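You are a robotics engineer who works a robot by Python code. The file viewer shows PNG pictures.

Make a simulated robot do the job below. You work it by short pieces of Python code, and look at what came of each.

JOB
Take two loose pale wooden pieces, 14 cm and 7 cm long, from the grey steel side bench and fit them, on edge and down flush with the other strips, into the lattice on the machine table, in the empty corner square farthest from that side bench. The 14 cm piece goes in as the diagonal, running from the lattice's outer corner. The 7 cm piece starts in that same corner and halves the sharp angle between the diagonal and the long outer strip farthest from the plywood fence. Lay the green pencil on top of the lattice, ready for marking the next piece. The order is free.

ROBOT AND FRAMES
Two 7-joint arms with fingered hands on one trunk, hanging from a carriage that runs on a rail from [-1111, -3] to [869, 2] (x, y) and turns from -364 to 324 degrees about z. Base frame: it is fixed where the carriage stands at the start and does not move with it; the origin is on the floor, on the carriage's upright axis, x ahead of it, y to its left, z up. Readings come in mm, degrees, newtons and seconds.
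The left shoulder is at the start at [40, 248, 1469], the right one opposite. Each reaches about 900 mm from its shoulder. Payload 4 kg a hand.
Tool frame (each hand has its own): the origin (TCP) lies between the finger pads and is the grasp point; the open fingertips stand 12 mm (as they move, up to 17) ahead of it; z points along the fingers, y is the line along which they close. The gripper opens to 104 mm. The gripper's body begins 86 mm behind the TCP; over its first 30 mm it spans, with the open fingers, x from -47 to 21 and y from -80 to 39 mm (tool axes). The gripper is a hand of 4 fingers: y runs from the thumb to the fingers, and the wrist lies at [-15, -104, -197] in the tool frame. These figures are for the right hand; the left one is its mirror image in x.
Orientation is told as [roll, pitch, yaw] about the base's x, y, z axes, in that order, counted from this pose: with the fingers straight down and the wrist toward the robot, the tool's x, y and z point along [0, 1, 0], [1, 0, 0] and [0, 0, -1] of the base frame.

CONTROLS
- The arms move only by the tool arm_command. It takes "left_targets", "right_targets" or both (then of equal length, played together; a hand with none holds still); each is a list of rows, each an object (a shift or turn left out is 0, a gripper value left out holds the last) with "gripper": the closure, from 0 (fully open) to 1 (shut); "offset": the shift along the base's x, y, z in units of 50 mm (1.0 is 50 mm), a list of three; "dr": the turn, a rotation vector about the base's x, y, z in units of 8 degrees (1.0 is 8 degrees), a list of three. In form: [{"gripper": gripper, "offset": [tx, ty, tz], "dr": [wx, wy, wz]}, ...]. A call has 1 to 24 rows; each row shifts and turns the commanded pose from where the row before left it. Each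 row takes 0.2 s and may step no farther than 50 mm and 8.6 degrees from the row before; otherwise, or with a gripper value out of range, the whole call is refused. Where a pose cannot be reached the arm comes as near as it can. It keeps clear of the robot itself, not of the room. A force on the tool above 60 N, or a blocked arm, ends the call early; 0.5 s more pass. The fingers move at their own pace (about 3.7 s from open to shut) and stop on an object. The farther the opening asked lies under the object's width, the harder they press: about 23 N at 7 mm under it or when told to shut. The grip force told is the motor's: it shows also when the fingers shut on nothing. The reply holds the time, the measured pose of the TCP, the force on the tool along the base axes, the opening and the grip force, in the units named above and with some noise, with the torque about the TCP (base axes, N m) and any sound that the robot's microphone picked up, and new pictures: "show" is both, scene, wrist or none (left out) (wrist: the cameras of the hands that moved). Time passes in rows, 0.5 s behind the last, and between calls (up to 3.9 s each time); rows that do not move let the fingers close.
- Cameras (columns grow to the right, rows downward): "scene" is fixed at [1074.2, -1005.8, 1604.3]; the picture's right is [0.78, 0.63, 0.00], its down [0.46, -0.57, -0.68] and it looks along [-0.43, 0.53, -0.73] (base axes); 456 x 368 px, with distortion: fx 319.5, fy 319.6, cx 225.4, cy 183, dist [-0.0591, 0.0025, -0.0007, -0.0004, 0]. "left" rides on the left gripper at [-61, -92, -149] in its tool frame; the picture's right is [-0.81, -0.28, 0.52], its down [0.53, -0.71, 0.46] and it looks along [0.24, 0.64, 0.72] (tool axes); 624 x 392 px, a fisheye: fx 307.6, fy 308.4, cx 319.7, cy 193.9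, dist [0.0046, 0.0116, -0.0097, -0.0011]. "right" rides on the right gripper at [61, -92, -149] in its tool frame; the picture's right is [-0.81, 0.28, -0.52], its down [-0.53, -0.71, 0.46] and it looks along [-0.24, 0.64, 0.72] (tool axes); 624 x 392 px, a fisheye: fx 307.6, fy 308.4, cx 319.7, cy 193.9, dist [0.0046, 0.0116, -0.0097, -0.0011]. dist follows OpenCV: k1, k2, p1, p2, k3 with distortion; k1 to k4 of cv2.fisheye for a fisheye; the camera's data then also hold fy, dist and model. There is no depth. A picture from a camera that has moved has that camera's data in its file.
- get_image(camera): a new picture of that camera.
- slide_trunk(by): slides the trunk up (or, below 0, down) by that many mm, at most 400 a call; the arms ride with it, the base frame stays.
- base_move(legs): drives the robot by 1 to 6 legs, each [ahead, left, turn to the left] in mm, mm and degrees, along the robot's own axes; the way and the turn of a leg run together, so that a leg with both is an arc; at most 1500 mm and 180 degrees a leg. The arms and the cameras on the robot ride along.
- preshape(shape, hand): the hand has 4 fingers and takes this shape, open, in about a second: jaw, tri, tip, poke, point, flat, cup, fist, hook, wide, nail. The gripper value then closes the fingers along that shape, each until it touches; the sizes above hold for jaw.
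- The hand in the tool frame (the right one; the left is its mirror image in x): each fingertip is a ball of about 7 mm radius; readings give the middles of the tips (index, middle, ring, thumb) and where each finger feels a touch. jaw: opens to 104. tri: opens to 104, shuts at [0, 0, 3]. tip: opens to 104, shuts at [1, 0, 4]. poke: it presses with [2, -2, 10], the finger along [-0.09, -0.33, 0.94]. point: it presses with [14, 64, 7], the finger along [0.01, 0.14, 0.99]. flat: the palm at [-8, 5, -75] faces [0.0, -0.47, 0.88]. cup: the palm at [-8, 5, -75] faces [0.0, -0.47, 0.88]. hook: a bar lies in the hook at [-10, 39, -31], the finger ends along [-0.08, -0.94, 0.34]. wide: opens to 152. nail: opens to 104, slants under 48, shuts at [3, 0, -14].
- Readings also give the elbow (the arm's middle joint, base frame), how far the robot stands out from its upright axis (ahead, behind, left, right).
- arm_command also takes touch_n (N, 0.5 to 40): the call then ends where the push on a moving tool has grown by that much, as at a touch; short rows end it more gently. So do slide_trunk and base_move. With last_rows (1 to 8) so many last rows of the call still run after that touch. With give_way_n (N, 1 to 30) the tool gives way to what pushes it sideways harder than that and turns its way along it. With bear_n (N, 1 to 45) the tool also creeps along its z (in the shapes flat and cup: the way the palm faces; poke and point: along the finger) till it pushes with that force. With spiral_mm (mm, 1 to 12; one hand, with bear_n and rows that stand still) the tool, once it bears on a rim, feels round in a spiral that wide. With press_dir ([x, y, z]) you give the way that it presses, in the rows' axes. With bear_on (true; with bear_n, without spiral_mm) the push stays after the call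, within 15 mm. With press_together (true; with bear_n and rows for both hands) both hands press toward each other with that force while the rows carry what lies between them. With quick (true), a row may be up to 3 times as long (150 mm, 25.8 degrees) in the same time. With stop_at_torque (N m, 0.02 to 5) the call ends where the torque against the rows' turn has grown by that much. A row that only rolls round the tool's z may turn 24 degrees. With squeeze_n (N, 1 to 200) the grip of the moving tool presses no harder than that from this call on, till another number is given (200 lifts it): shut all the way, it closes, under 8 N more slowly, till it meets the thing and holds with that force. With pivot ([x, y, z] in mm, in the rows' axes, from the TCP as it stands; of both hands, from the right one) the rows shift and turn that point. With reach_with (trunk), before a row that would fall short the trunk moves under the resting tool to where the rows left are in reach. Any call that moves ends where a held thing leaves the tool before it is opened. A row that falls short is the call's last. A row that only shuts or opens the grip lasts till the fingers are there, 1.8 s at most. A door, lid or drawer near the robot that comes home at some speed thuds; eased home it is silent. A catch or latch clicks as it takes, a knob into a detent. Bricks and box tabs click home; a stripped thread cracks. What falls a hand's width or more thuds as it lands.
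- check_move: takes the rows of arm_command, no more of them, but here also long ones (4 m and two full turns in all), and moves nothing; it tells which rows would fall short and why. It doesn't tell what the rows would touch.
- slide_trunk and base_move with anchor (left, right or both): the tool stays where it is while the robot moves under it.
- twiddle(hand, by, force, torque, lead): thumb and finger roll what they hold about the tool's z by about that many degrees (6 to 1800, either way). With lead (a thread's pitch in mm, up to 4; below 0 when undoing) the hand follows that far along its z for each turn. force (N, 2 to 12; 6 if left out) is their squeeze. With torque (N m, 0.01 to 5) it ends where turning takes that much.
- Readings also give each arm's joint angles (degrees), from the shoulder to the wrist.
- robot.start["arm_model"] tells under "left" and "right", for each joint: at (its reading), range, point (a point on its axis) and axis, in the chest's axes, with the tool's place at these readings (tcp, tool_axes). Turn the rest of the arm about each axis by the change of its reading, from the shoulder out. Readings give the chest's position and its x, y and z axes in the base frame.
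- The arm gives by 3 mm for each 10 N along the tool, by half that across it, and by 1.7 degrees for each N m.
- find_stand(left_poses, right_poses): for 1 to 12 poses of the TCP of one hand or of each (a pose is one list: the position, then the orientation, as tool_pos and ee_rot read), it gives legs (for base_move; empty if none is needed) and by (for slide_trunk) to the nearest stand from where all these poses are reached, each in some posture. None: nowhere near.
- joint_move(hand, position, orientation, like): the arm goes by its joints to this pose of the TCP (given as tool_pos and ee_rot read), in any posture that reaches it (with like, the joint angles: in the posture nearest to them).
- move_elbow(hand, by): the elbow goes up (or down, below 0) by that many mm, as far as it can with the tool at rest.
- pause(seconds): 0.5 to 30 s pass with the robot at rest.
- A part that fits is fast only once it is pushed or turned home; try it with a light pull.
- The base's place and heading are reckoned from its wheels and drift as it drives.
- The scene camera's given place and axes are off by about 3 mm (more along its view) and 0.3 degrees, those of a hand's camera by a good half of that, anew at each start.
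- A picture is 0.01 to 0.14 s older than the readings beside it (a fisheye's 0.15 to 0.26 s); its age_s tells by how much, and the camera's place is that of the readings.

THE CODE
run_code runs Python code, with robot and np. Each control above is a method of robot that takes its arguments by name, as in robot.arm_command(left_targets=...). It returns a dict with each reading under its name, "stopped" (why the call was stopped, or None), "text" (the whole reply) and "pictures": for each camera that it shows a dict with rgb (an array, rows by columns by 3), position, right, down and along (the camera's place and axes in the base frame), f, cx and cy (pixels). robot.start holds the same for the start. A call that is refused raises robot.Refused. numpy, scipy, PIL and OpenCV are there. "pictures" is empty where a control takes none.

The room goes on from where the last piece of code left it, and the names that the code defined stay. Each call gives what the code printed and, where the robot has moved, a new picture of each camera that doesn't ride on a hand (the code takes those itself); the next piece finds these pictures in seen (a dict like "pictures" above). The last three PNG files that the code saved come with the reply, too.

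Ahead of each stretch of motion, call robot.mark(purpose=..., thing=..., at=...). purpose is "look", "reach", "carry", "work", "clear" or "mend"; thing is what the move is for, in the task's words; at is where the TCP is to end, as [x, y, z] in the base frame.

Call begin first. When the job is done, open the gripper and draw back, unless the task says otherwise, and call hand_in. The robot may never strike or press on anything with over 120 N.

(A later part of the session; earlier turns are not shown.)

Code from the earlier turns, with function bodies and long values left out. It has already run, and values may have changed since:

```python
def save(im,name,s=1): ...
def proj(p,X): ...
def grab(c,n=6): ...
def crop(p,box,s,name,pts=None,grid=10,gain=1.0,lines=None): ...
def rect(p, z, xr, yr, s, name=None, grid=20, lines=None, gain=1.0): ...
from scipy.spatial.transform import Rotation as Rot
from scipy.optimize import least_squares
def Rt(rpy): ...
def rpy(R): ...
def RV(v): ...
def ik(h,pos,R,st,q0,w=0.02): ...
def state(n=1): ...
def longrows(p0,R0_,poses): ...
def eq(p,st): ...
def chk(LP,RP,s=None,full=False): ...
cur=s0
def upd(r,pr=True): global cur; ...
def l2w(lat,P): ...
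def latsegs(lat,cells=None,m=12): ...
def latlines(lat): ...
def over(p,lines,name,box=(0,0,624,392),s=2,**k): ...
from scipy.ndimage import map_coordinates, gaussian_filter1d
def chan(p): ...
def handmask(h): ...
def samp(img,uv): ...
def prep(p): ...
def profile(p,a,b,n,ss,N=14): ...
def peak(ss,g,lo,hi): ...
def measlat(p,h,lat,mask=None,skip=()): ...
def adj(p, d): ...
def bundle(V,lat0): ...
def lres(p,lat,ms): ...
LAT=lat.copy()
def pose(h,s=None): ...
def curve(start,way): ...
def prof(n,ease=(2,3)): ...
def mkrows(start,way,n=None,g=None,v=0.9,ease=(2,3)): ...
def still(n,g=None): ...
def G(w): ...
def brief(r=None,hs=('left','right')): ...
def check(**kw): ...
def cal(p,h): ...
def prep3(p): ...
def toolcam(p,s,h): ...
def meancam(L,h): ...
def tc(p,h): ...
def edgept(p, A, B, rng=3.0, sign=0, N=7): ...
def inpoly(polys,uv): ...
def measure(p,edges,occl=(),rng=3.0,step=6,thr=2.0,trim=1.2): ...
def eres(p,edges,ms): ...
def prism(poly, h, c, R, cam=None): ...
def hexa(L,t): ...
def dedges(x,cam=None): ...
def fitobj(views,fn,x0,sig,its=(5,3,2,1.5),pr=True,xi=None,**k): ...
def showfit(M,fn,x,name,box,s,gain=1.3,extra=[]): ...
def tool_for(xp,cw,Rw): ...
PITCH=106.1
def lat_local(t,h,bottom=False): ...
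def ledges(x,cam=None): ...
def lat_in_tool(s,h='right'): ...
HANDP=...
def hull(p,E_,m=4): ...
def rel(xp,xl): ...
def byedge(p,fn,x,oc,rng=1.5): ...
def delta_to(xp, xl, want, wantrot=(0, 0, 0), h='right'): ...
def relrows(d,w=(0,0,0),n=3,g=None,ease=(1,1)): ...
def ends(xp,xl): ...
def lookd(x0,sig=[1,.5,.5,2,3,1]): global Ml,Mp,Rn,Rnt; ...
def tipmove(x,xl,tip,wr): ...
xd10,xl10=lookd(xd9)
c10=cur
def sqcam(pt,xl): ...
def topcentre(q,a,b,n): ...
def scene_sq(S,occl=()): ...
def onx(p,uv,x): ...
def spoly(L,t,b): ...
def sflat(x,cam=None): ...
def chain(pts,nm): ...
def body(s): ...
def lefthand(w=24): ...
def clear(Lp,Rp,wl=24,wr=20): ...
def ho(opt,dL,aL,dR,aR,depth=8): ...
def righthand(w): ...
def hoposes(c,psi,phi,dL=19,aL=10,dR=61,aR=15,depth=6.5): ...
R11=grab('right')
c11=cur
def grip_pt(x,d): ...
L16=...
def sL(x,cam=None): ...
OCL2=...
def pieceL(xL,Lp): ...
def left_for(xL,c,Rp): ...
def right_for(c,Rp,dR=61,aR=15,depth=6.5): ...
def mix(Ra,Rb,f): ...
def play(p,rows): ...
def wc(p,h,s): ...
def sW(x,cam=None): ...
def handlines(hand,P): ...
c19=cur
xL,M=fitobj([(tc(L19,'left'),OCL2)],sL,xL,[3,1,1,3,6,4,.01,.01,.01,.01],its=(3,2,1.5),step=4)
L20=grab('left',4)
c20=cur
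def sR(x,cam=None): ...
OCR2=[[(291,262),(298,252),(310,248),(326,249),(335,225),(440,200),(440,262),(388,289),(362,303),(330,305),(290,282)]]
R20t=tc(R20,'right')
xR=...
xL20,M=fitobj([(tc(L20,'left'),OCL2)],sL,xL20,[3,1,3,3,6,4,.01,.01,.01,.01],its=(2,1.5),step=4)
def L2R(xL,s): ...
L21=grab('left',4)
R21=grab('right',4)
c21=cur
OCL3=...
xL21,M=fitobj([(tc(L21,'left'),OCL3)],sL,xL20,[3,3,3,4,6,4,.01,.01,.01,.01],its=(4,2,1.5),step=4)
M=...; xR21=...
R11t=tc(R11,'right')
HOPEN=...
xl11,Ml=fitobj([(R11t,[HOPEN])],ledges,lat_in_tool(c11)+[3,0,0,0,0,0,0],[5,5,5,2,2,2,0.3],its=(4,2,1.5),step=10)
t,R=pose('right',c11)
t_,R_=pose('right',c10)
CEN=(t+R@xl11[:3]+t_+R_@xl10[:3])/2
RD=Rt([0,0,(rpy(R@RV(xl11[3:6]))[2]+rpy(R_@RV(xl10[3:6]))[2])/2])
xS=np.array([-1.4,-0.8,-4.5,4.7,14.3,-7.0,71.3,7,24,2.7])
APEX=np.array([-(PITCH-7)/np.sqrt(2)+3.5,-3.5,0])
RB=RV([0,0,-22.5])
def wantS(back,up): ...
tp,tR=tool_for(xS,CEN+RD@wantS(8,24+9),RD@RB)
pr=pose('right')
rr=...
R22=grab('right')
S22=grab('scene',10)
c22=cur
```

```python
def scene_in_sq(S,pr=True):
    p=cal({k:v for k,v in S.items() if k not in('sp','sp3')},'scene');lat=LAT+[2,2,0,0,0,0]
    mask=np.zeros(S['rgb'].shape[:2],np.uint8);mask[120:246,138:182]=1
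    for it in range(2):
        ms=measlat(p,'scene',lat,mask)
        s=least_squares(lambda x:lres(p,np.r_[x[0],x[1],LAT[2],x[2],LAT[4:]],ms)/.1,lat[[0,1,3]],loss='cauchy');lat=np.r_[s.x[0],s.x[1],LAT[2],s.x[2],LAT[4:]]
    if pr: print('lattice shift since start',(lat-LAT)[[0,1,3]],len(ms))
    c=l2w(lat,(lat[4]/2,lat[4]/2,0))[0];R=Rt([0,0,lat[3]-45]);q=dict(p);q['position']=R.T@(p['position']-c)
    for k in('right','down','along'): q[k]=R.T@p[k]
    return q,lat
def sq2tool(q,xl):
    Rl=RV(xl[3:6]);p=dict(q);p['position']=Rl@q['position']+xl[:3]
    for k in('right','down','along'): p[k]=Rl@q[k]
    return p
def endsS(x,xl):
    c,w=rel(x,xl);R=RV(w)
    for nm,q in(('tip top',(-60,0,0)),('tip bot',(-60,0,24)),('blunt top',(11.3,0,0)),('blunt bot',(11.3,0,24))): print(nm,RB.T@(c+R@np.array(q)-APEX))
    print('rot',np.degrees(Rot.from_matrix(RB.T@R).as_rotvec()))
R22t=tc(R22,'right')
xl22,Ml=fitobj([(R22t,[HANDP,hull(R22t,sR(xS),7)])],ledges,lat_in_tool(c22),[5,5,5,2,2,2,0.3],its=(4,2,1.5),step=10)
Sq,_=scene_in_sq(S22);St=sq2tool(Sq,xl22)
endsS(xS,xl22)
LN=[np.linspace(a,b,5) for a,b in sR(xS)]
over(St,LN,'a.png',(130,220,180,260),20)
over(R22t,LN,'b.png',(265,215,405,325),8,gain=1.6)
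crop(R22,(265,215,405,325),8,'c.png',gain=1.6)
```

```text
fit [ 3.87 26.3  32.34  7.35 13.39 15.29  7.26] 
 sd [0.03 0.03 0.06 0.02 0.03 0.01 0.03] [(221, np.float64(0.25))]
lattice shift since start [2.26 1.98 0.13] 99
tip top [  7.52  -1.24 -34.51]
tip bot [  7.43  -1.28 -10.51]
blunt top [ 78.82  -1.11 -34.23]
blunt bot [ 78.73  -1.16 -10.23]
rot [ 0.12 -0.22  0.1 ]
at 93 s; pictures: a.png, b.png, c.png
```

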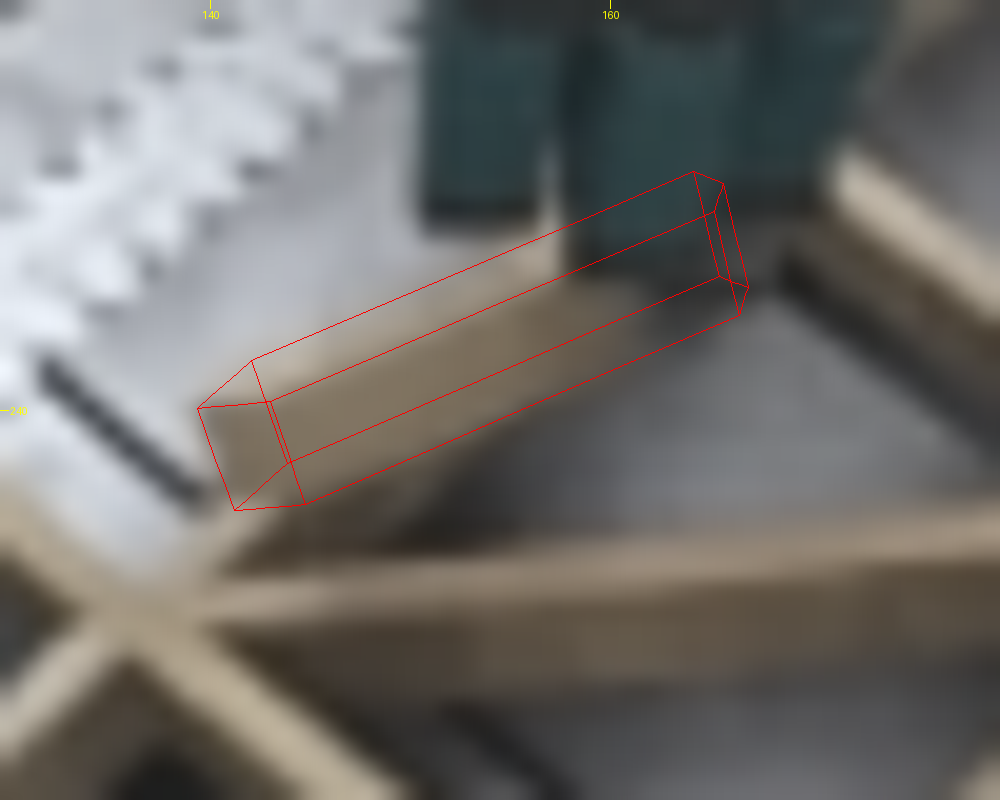

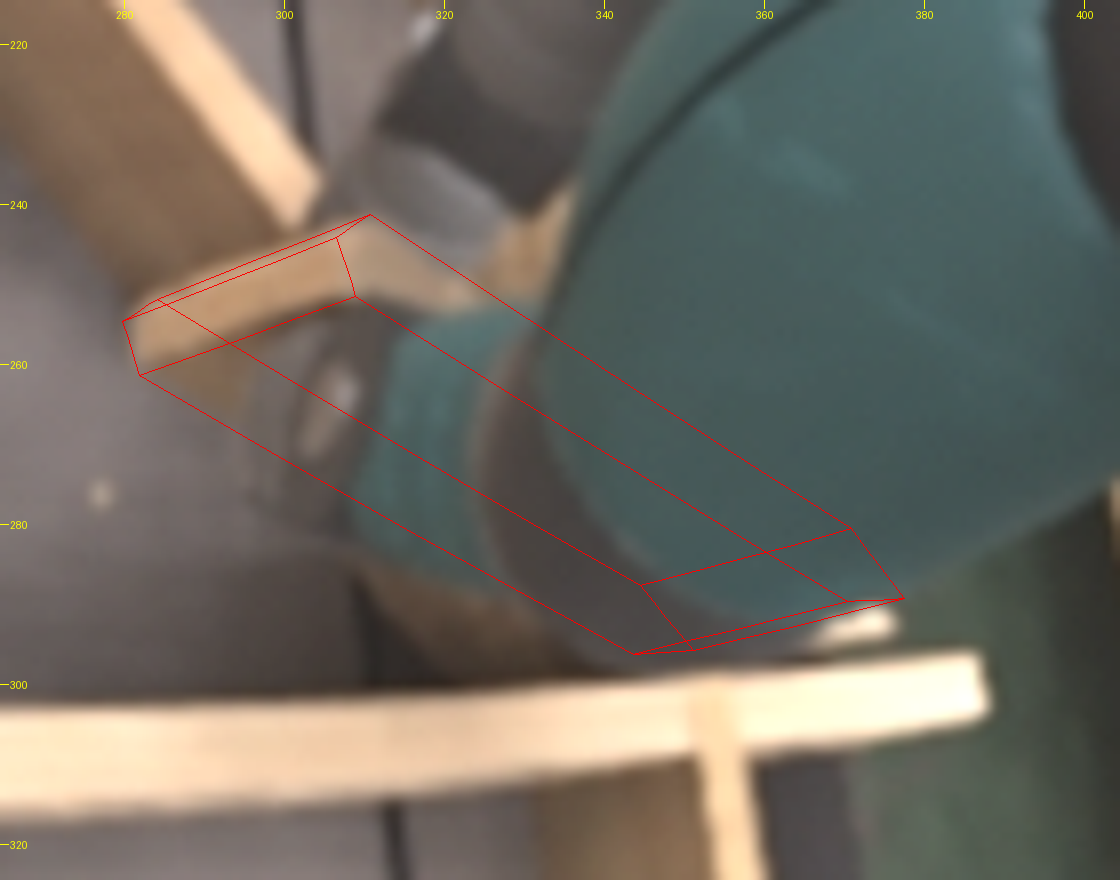

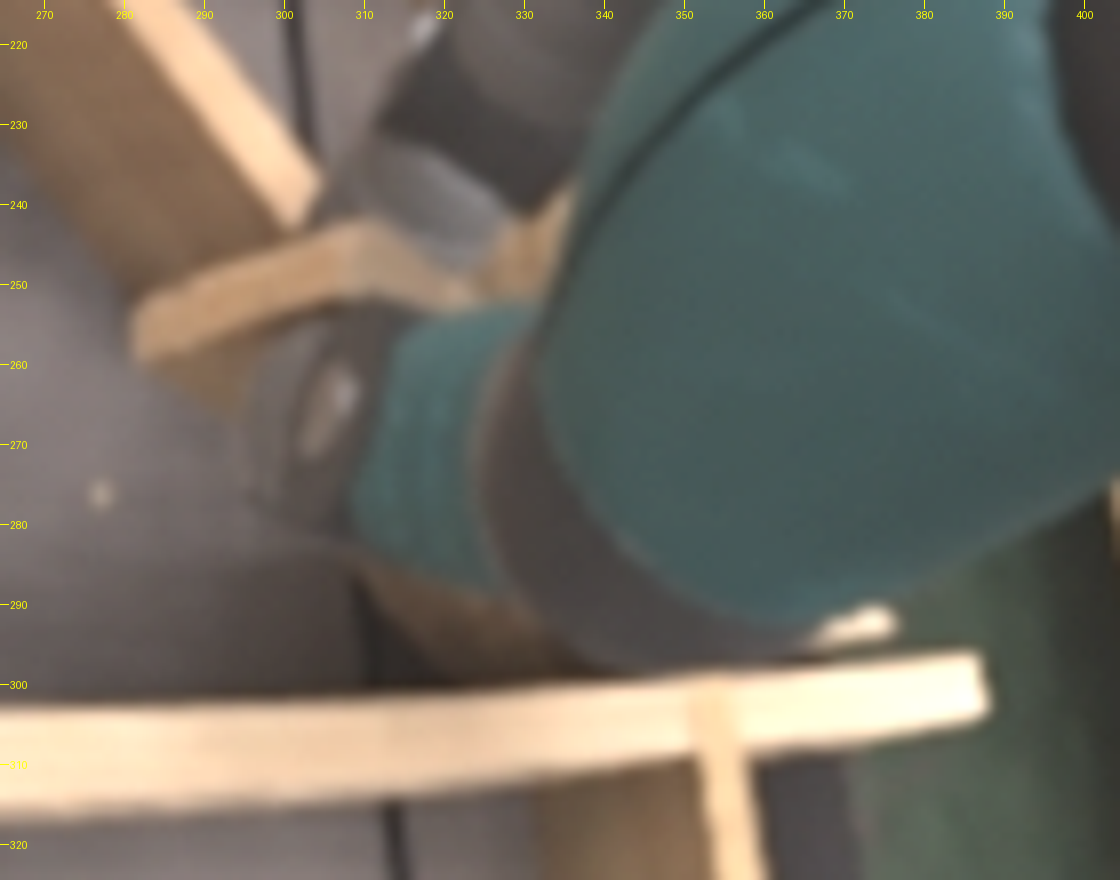

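```python
crop(R22,(350,275,395,310),22,'c.png',gain=1.1,grid=5)
def jointS(Rt_,St_,x0,tipuv,ocS,sig=[1,.5,1,3,4,4,.3,.01,.01,.4]):
    x=np.array(x0,float)
    for it in range(3):
        iR=sR(x,Rt_['position']);mR=measure(Rt_,sR(x)[iR],OCR2+[[(280,285),(440,250),(440,392),(280,392)]],1.5,4)
        iS=[1,2,7,15];mS=measure(St_,sR(x)[iS],ocS,1.2,2,trim=.8)
        def f(x):
            r=[eres(Rt_,sR(x)[iR],mR)/.4,eres(St_,sR(x)[iS],mS)/.25,(x-x0)/np.array(sig)]
            if tipuv is not None: r.append((proj(Rt_,sR(x)[3][0])[0]-tipuv)/[1.0,.5])
            return np.concatenate(r)
        s=least_squares(f,x,loss='soft_l1');x=s.x
    print(x,'cost',s.cost.round(1),'\nR',eres(Rt_,sR(x)[iR],mR),'\nS',[m[0] for m in mS],eres(St_,sR(x)[iS],mS),proj(Rt_,sR(x)[3][0]))
    return x,(Rt_,iR,mR),(St_,iS,mS)
ocS=[[(149,220),(149,232),(156,232),(157,235),(160,240),(175,240),(175,220)]]
xa,_,_=jointS(R22t,St,xS,None,ocS);endsS(xa,xl22)
xb,MR,MS=jointS(R22t,St,xS,np.array([377.5,293.7]),ocS);endsS(xb,xl22)
showfit(MR,sR,xb,'b.png',(265,215,405,325),8,gain=1.4);showfit(MS,sR,xb,'a.png',(130,220,180,260),20,gain=1)
```

```text
[-1.38 -0.68 -3.9   2.5  13.28 -5.49 71.34  7.   24.    2.76] cost 6.4 
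R [-0.46 -0.16  0.49  0.09  0.16  0.04 -0.05 -0.3  -0.14  0.12  0.32 -0.09] 
S [0, 0, 0, 0, 0, 0, 1, 2, 2, 2, 2, 2, 2, 2, 3] [-0.12 -0.21 -0.17  0.47  0.48 -0.03 -0.13  0.22  0.17 -0.04 -0.19 -0.02 -0.02 -0.01  0.07] [[378.18 290.75]]
tip top [  7.41  -2.42 -35.07]
tip bot [  6.85  -1.51 -11.09]
blunt top [ 78.67  -0.69 -33.45]
blunt bot [78.11  0.22 -9.47]
rot [-2.19 -1.32  1.37]
[-1.73 -0.49 -3.27  2.94 14.05 -3.8  71.32  7.   24.    2.71] cost 7.4 
R [-0.54 -0.15  0.36  0.24  0.12  0.09  0.08 -0.19 -0.12  0.1   0.27 -0.16] 
S [0, 0, 0, 0, 0, 0, 1, 2, 2, 2, 2, 2, 2, 2, 3] [-0.06 -0.2  -0.14  0.46  0.33 -0.12 -0.17  0.28  0.18 -0.05 -0.22 -0.07 -0.11 -0.12 -0.08] [[376.79 293.39]]
tip top [  6.94  -3.99 -33.63]
tip bot [ 6.72 -3.15 -9.65]
blunt top [ 78.13  -0.18 -33.12]
blunt bot [77.92  0.66 -9.13]
rot [-2.01 -0.47  3.05]
at 93 s; pictures: c.png, b.png, a.png
```

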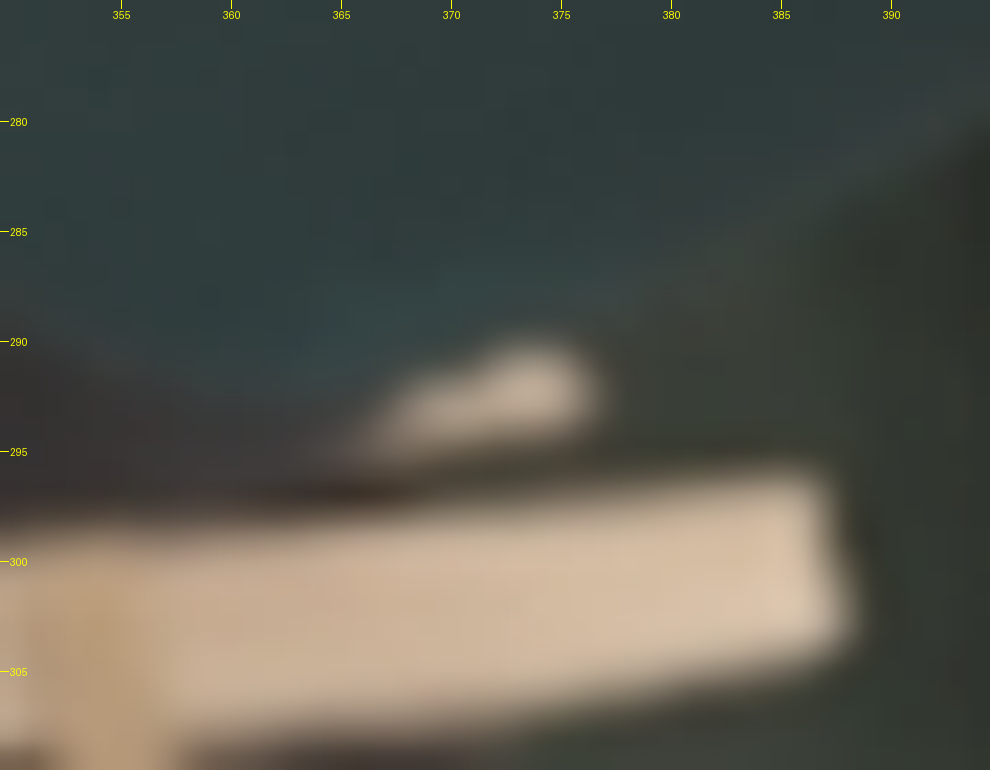

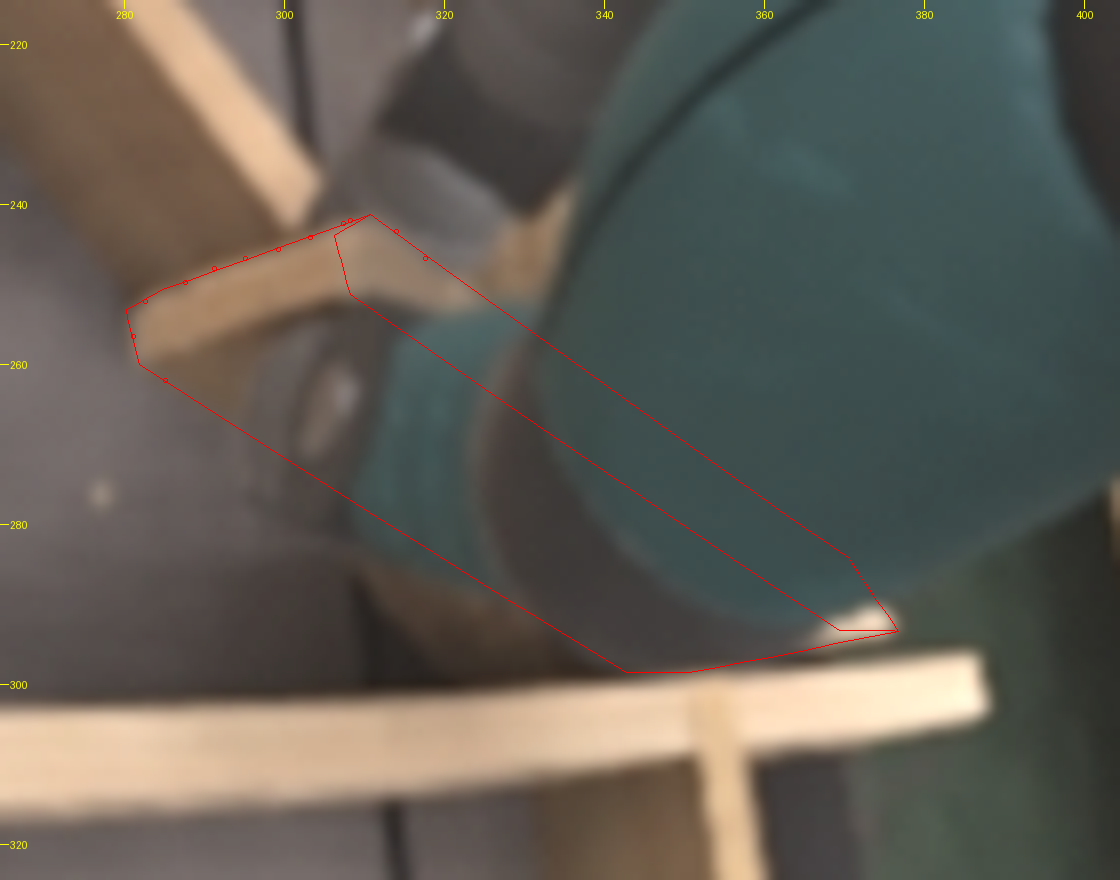

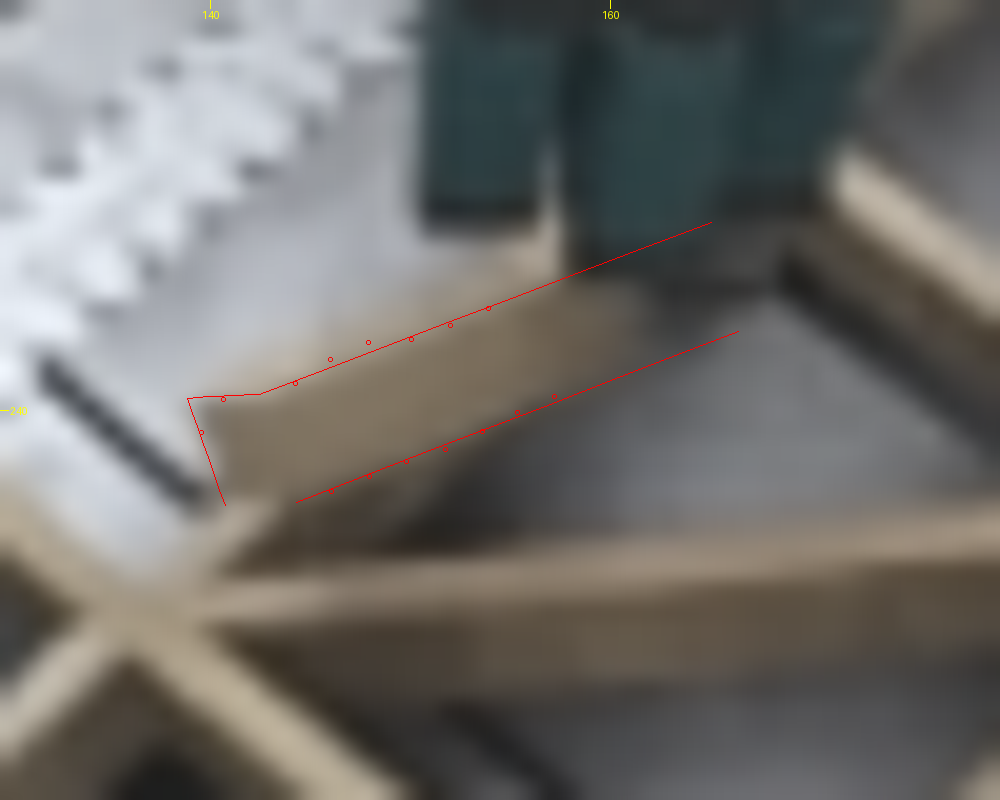

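```python
xS=xb.copy()
d1,w1=delta_to(xS,xl22,wantS(8.5,27),[0,0,-22.5]);d2,w2=delta_to(xS,xl22,wantS(6.5,0.8),[0,0,-22.5]);print(d1,w1,d2)
rr=relrows(d1,w1,2,ease=(0,0))+relrows(d2-d1,w2-w1,7,ease=(0,2));check(right_targets=rr)
upd(robot.arm_command(right_targets=rr+still(2),touch_n=2.5),False);brief(hs=['right'])
def lookS(x):
    global Rn,Rnt,Sn,St,Sq
    Rn=grab('right');Sn=grab('scene',10);Rnt=tc(Rn,'right')
    xl,Ml=fitobj([(Rnt,[HANDP,hull(Rnt,sR(x),7)])],ledges,lat_in_tool(cur),[5,5,5,2,2,2,0.3],its=(4,2,1.5),step=10)
    Sq,_=scene_in_sq(Sn);St=sq2tool(Sq,xl);endsS(x,xl)
    LN=[np.linspace(a,b,5) for a,b in sR(x)]
    over(St,LN,'a.png',(130,225,180,265),20);over(Rnt,LN,'b.png',(265,215,405,325),8,gain=1.3);crop(Rn,(265,215,405,325),8,'c.png',gain=1.3)
    return xl
xl23=lookS(xS)
```

```text
[ 1.22  1.37 -6.22] [1.17 1.7  3.06] [  0.52  -0.48 -32.42]
every row is in reach
t 94.9 stopped None
  left_mean force : [0.15, 0.04, -0.23]
  right_mean force : [0.06, -0.01, 0.68]
  right_touch : [[0.8, 2.0, 3.5], None, None, [0.6, -3.9, 3.7]]
  right joints allow a turn about the tool's z of : [150.0, 0.0]
right tool_pos=[648.3, -744.9, 879.8] ee_rot=[-13.7, -3.3, -25.6] contact_force=[0.4, -0.3, 1.3] torque=[0.01, 0.02, 0.0] width=1.0 grasp_force=12.0 fingertips=[[0.7, 6.3, 4.7], [-9.1, -1.5, -58.8], [-24.4, -3.5, -65.0], [0.1, -9.9, 3.2]] joint angles=[47.6, 77.0, -77.9, 82.7, 41.1, -27.8, 40.4]
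fit [-6.   28.26 -0.65  5.49 13.17 18.37  7.1 ] 
 sd [0.02 0.03 0.04 0.02 0.03 0.01 0.02] [(206, np.float64(0.41))]
lattice shift since start [2.25 1.98 0.13] 99
tip top [6.75 0.05 0.25]
tip bot [ 6.8   0.01 24.25]
blunt top [78.05  0.32  0.09]
blunt bot [78.1   0.28 24.09]
rot [0.11 0.13 0.22]
at 95 s; pictures: scene, a.png, b.png, c.png
```

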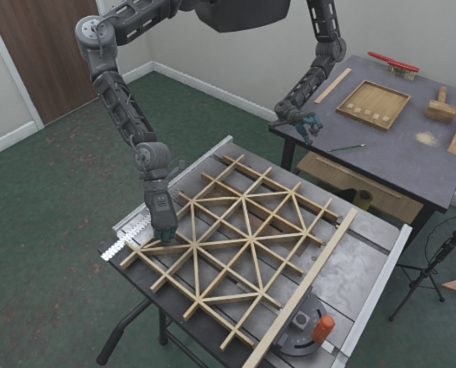

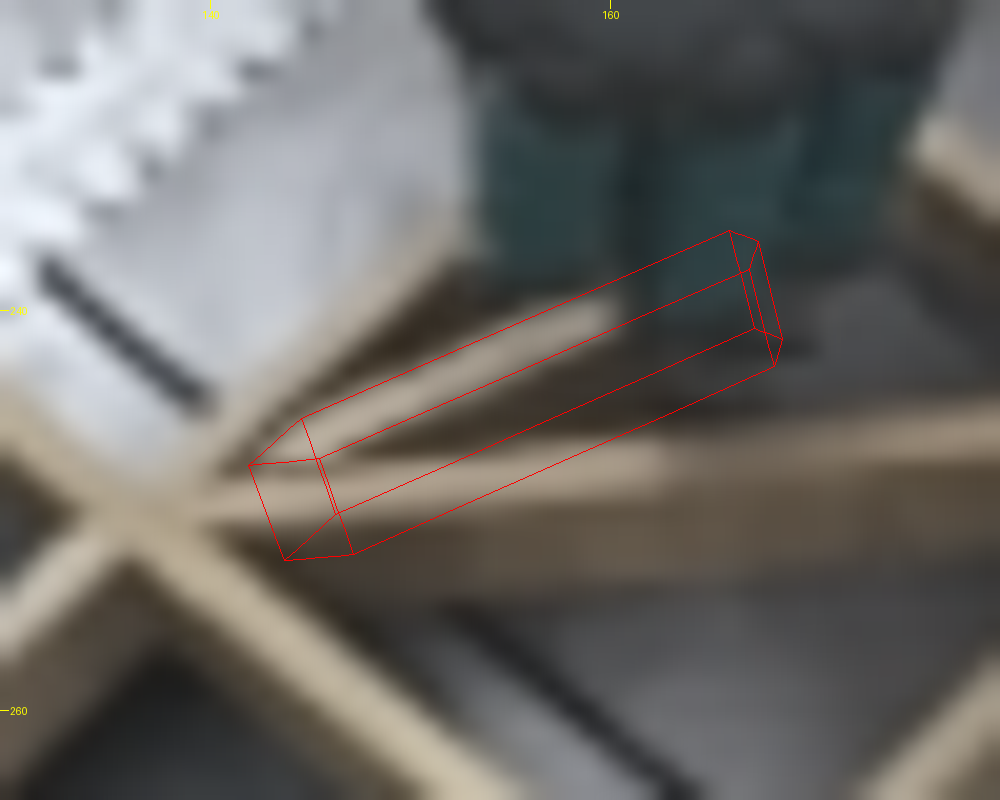

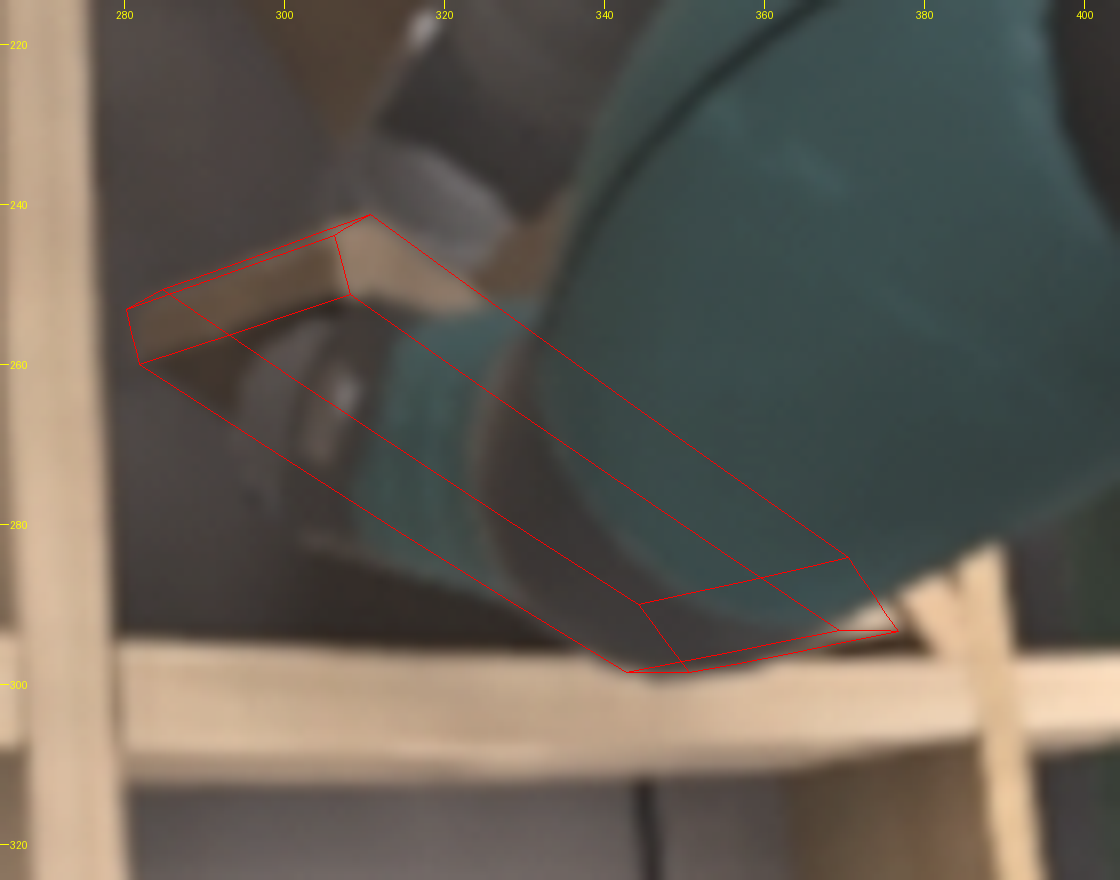

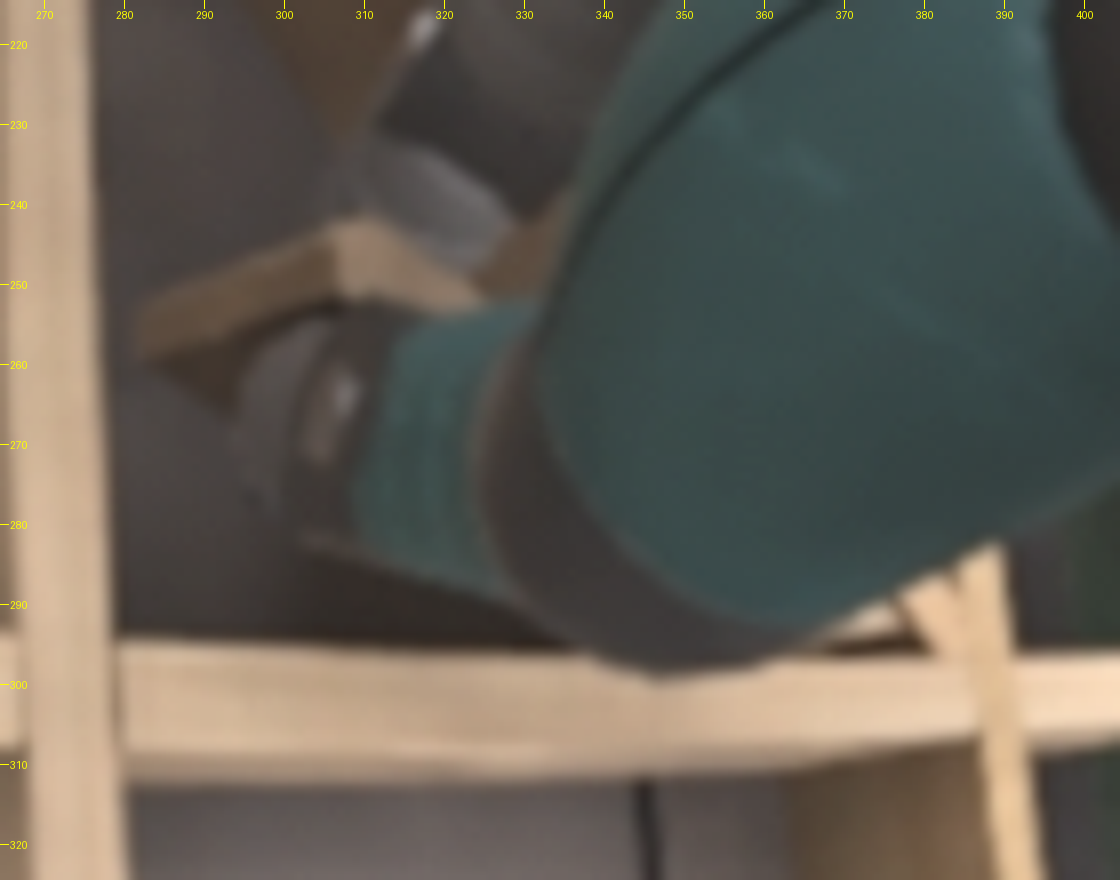

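```python
d1,w1=delta_to(xS,xl23,wantS(-0.7,-0.1),[0,0,-22.5]);print(d1,w1)
robot.mark(purpose='work',thing='7 cm piece',at=[float(a) for a in pose('right')[0]+d1])
upd(robot.arm_command(right_targets=relrows(d1,[0,0,0],5,ease=(0,2))+relrows([0,0,-0.9],n=1)+still(2),touch_n=5),False);brief(hs=['right'])
xl24=lookS(xS);R24=Rn;S24=Sn;c24=cur
```

```text
[-3.04 -6.81 -0.  ] [-0.16 -0.05  0.22]
t 96.7 stopped None
  left_mean force : [-0.17, -0.35, -0.19]
  right_mean force : [-0.41, 0.75, 2.31]
  right_touch : [[2.4, 3.2, 3.8], None, None, [2.0, -3.9, 2.9]]
  right joints allow a turn about the tool's z of : [150.0, 0.0]
right tool_pos=[644.4, -750.4, 879.7] ee_rot=[-13.9, -3.4, -24.9] contact_force=[-0.6, 0.7, 1.2] torque=[0.01, 0.02, -0.01] width=1.9 grasp_force=12.0 fingertips=[[2.8, 6.6, 5.8], [-9.1, -1.5, -58.8], [-24.4, -3.5, -65.0], [0.9, -9.1, 1.9]] joint angles=[47.7, 77.2, -78.1, 81.7, 42.9, -26.5, 38.3]
fit [ 0.74 28.71 -2.11  5.59 13.18 18.72  7.08] 
 sd [0.02 0.03 0.05 0.02 0.03 0.01 0.02] [(203, np.float64(0.21))]
lattice shift since start [2.34 1.84 0.15] 99
tip top [-0.28 -0.47  0.07]
tip bot [-0.24 -0.49 24.07]
blunt top [71.02 -0.63 -0.04]
blunt bot [71.06 -0.66 23.96]
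rot [ 0.05  0.09 -0.13]
at 97 s; pictures: scene, a.png, b.png, c.png
```

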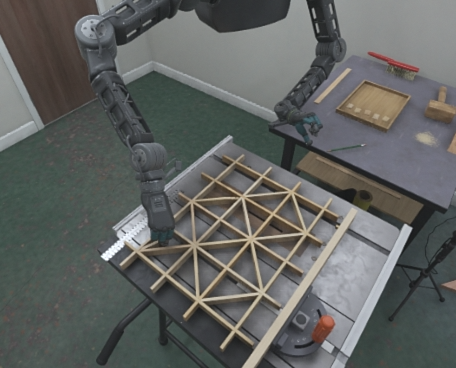

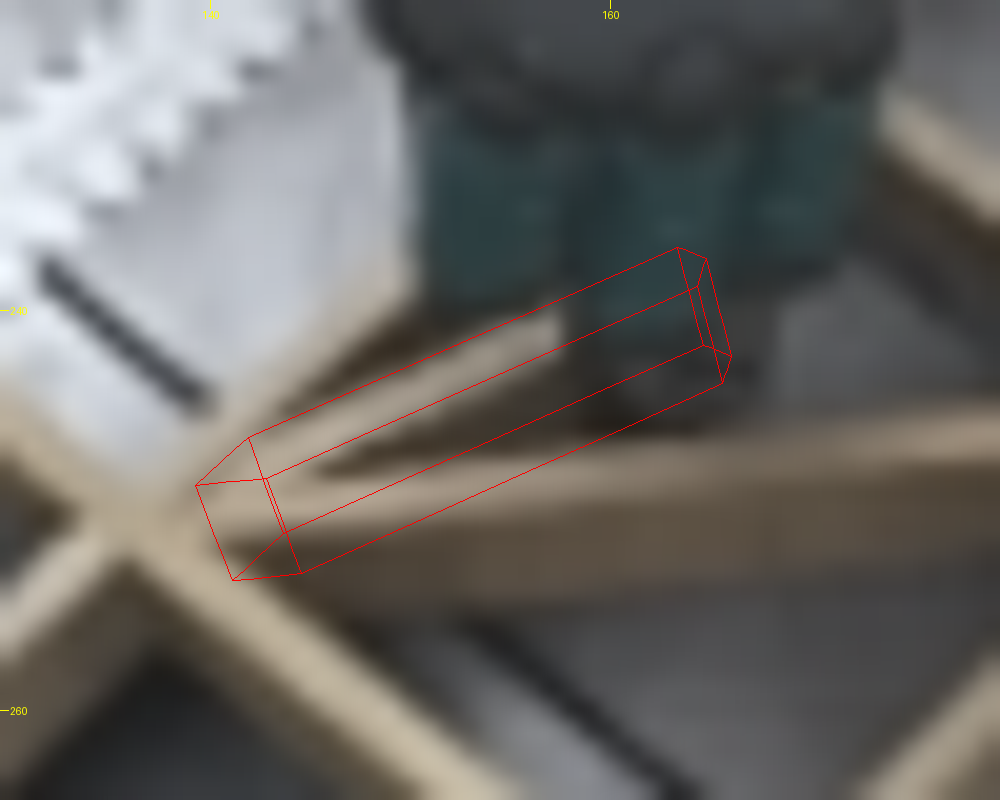

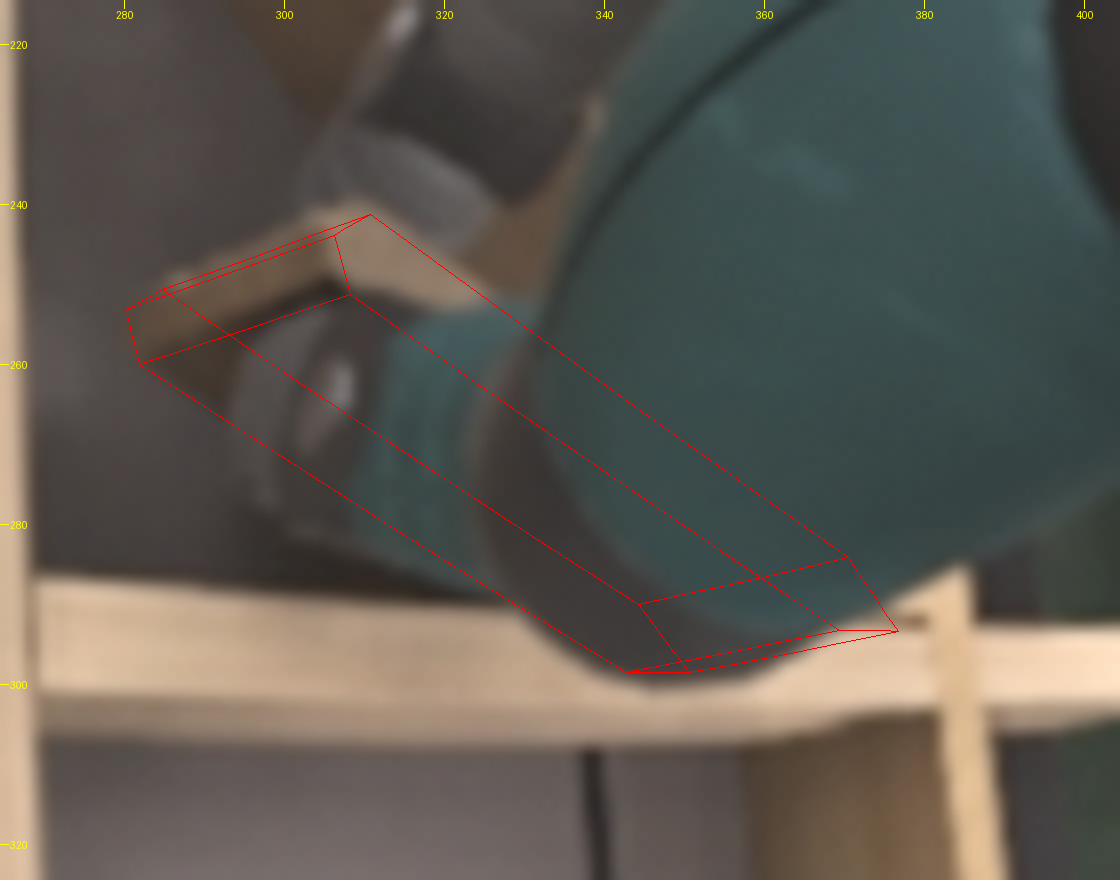

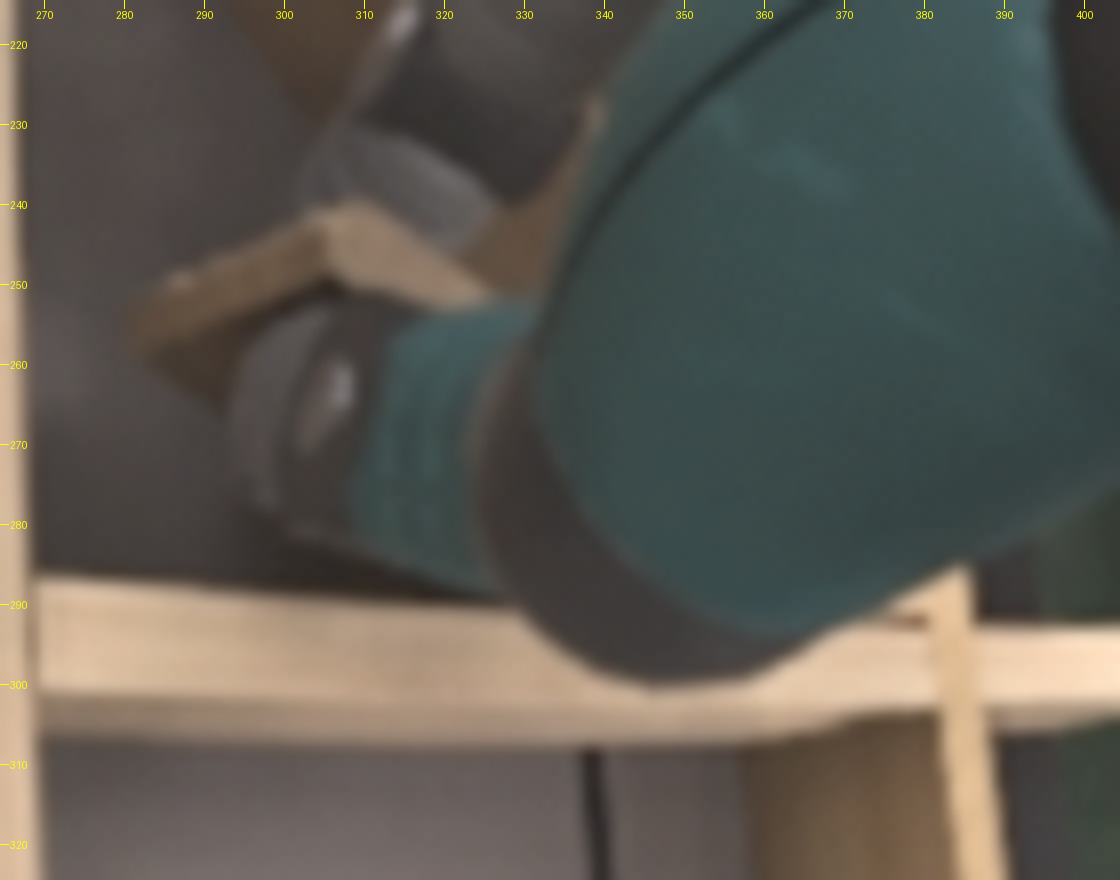

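```python
p0,r0=pose('right')
robot.mark(purpose='clear',thing='7 cm piece',at=[float(a) for a in p0+[3,8,125]])
up=mkrows((p0,r0),[(p0+[1,2.5,22],r0),(p0+[3,8,125],r0)],n=7,ease=(4,2))
for r_ in up[3:]: r_['gripper']=G(30)
rr=still(1,G(10.5))+[{'offset':[0,0,4/50]}]+up
upd(robot.arm_command(right_targets=rr),False);brief(hs=['right'])
R25=grab('right');S25=grab('scene',10);c25=cur;R25t=tc(R25,'right')
Sq,latn=scene_in_sq(S25)
crop(R25,(170,200,370,380),6,'a.png',gain=1.2,grid=20)
rect(cal(S25,'scene'),LAT[2],(560,780),(-880,-660),5,'b.png',10)
```

```text
t 99.6 stopped None
  right joints allow a turn about the tool's z of : [190.0, -130.0]
right tool_pos=[647.5, -742.9, 1008.1] ee_rot=[-13.9, -3.4, -25.0] contact_force=[0.5, -0.2, -0.4] torque=[-0.01, 0.03, -0.04] width=30.3 grasp_force=0.1 fingertips=[[-0.1, 21.9, 4.2], [-7.8, -3.2, -47.6], [-25.2, -7.3, -56.0], [-0.1, -23.0, 3.8]] joint angles=[54.9, 86.9, -70.9, 94.7, 56.0, -40.0, 26.4]
lattice shift since start [2.34 1.85 0.15] 100
at 100 s; pictures: scene, a.png, b.png
```

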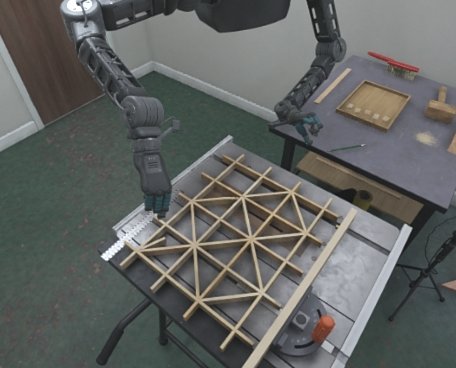

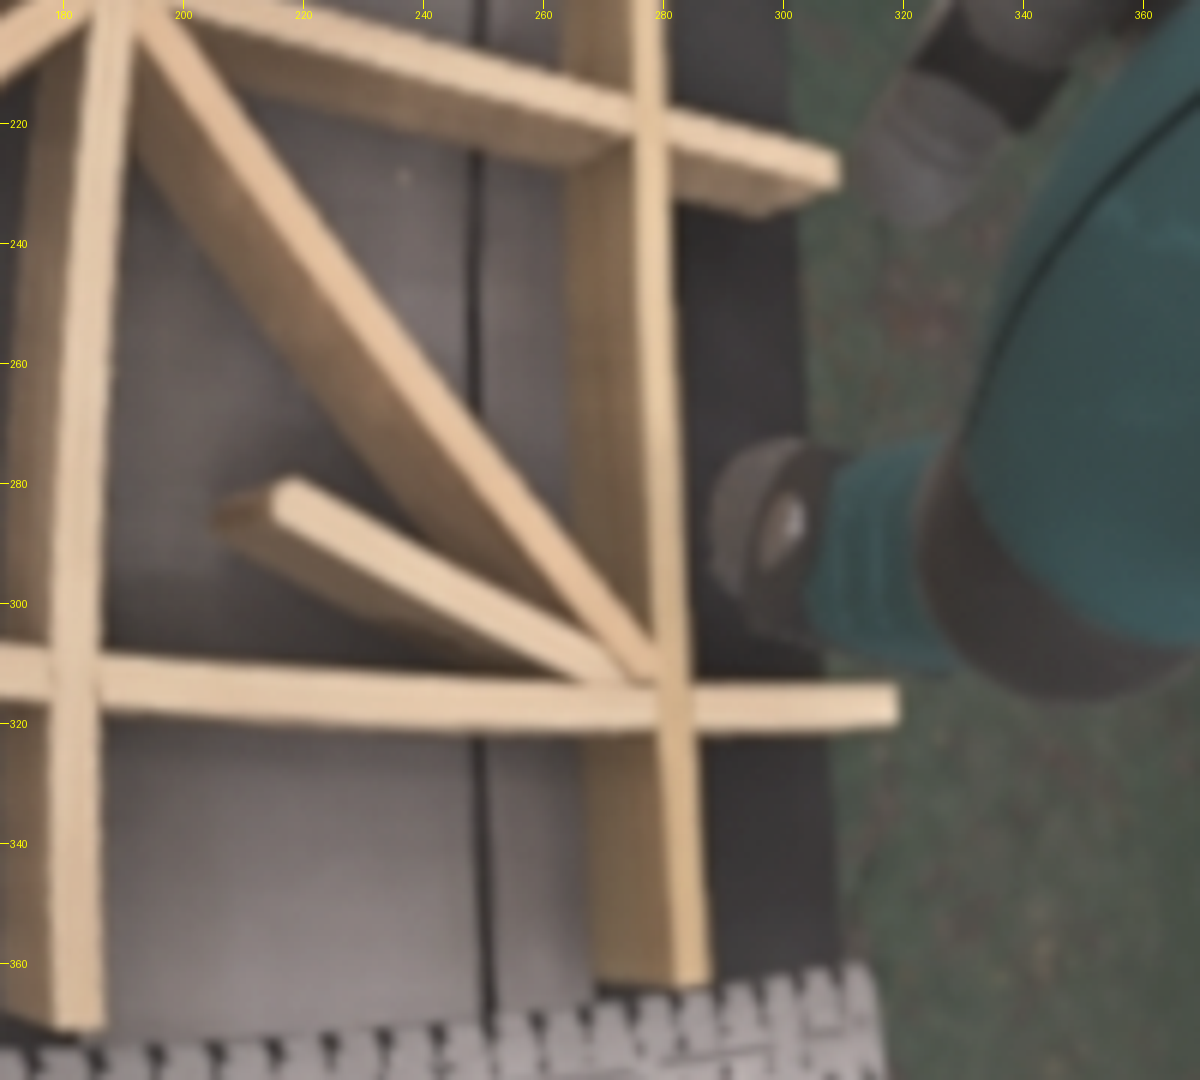

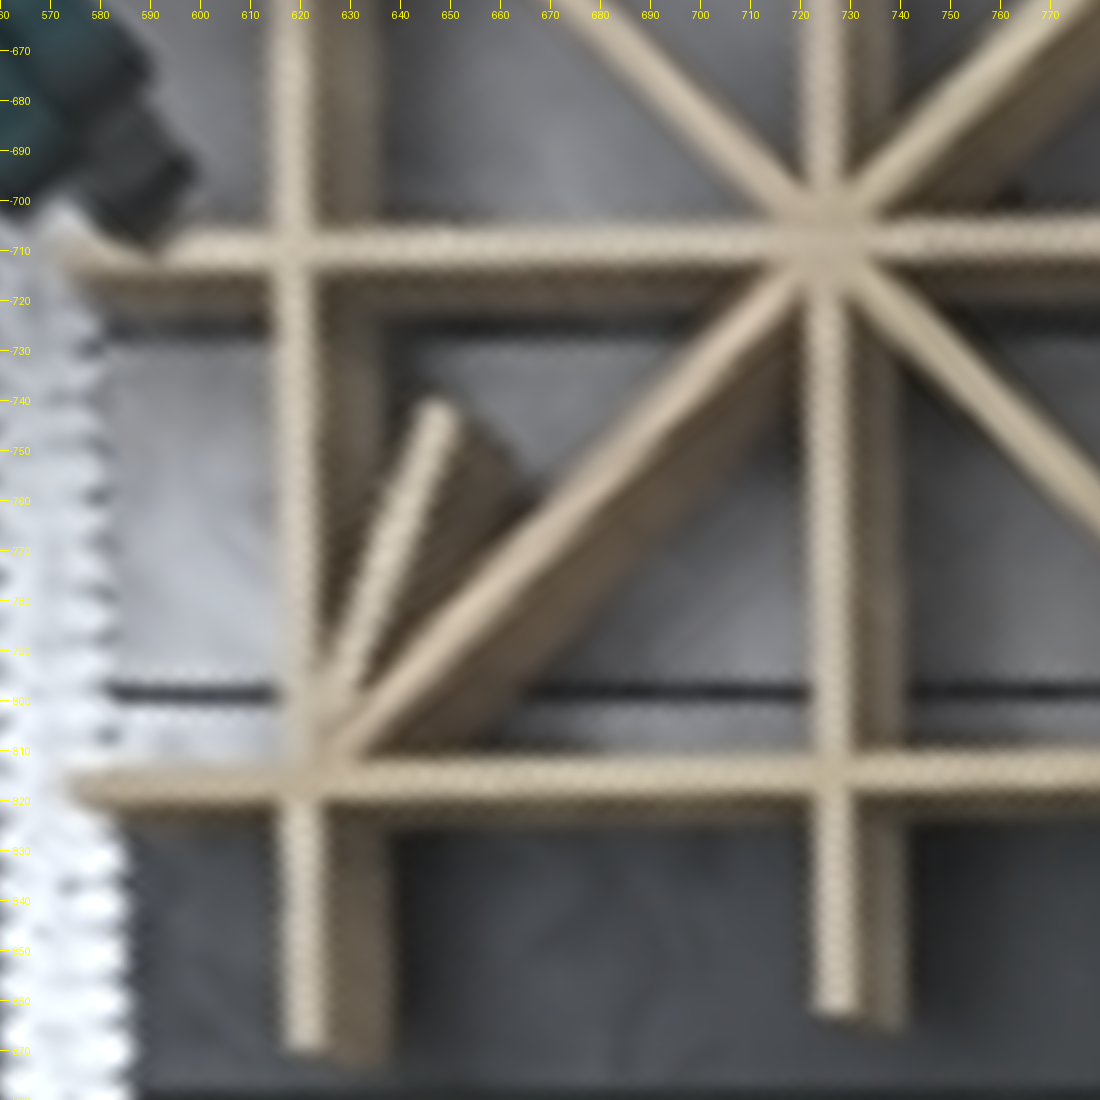

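```python
H30=[(283,275),(305,215),(322,168),(380,112),(624,112),(624,392),(480,392),(440,320),(420,275),(365,320),(300,315),(283,295)]
xl25,Ml=fitobj([(R25t,[H30])],ledges,lat_in_tool(c25),[5,5,5,2,2,2,0.3],its=(4,2,1.5),step=10)
Hq=sqcam(R25t,xl25)
def yz(o,ux,uy,a,b):
    r=[];k=[]
    for q in(Hq,Sq):
        e=topcentre(q,o+ux*a,o+ux*b,uy);r.append(np.mean(e));v=o+ux*(a+b)/2-q['position'];k.append(v@uy/v[2])
    h=(r[0]-r[1])/(k[0]-k[1]);return round(r[0]-h*k[0],2),round(h,2)
print('diagonal (side offset, height over strips)',[yz(np.zeros(3),np.array([1,0,0.]),np.array([0,1,0.]),a,a+20) for a in(-40,-10,30)])
print('7 cm piece',[yz(APEX,RB[:,0],RB[:,1],a,a+14) for a in(24,38,52)])
ss=np.arange(60,82,.1);pr_,_=profile(Hq,APEX-RB[:,1]*.7,APEX+RB[:,1]*.7,RB[:,0],ss);print('blunt end at',peak(ss,-gaussian_filter1d(pr_,2,order=1),62,80))
# pencil
L16c=cal(L16,'left');save(L16['rgb'],'a.png',2)
Sc=cal(S25,'scene');rect(Sc,764,(760,920),(-30,150),4,'b.png');rect(L16c,764,(760,920),(-30,150),5,'c.png',10)
```

```text
fit [ 23.62  22.43 122.2    5.59  13.26  18.75   7.57] 
 sd [0.03 0.05 0.09 0.04 0.03 0.02 0.04] [(213, np.float64(0.23))]
diagonal (side offset, height over strips) [(np.float64(0.63), np.float64(0.02)), (np.float64(0.42), np.float64(0.02)), (np.float64(0.11), np.float64(0.21))]
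7 cm piece [(np.float64(-0.58), np.float64(0.0)), (np.float64(-0.85), np.float64(0.19)), (np.float64(-0.98), np.float64(0.1))]
blunt end at 71.39775002693268
at 100 s; pictures: a.png, b.png, c.png
```

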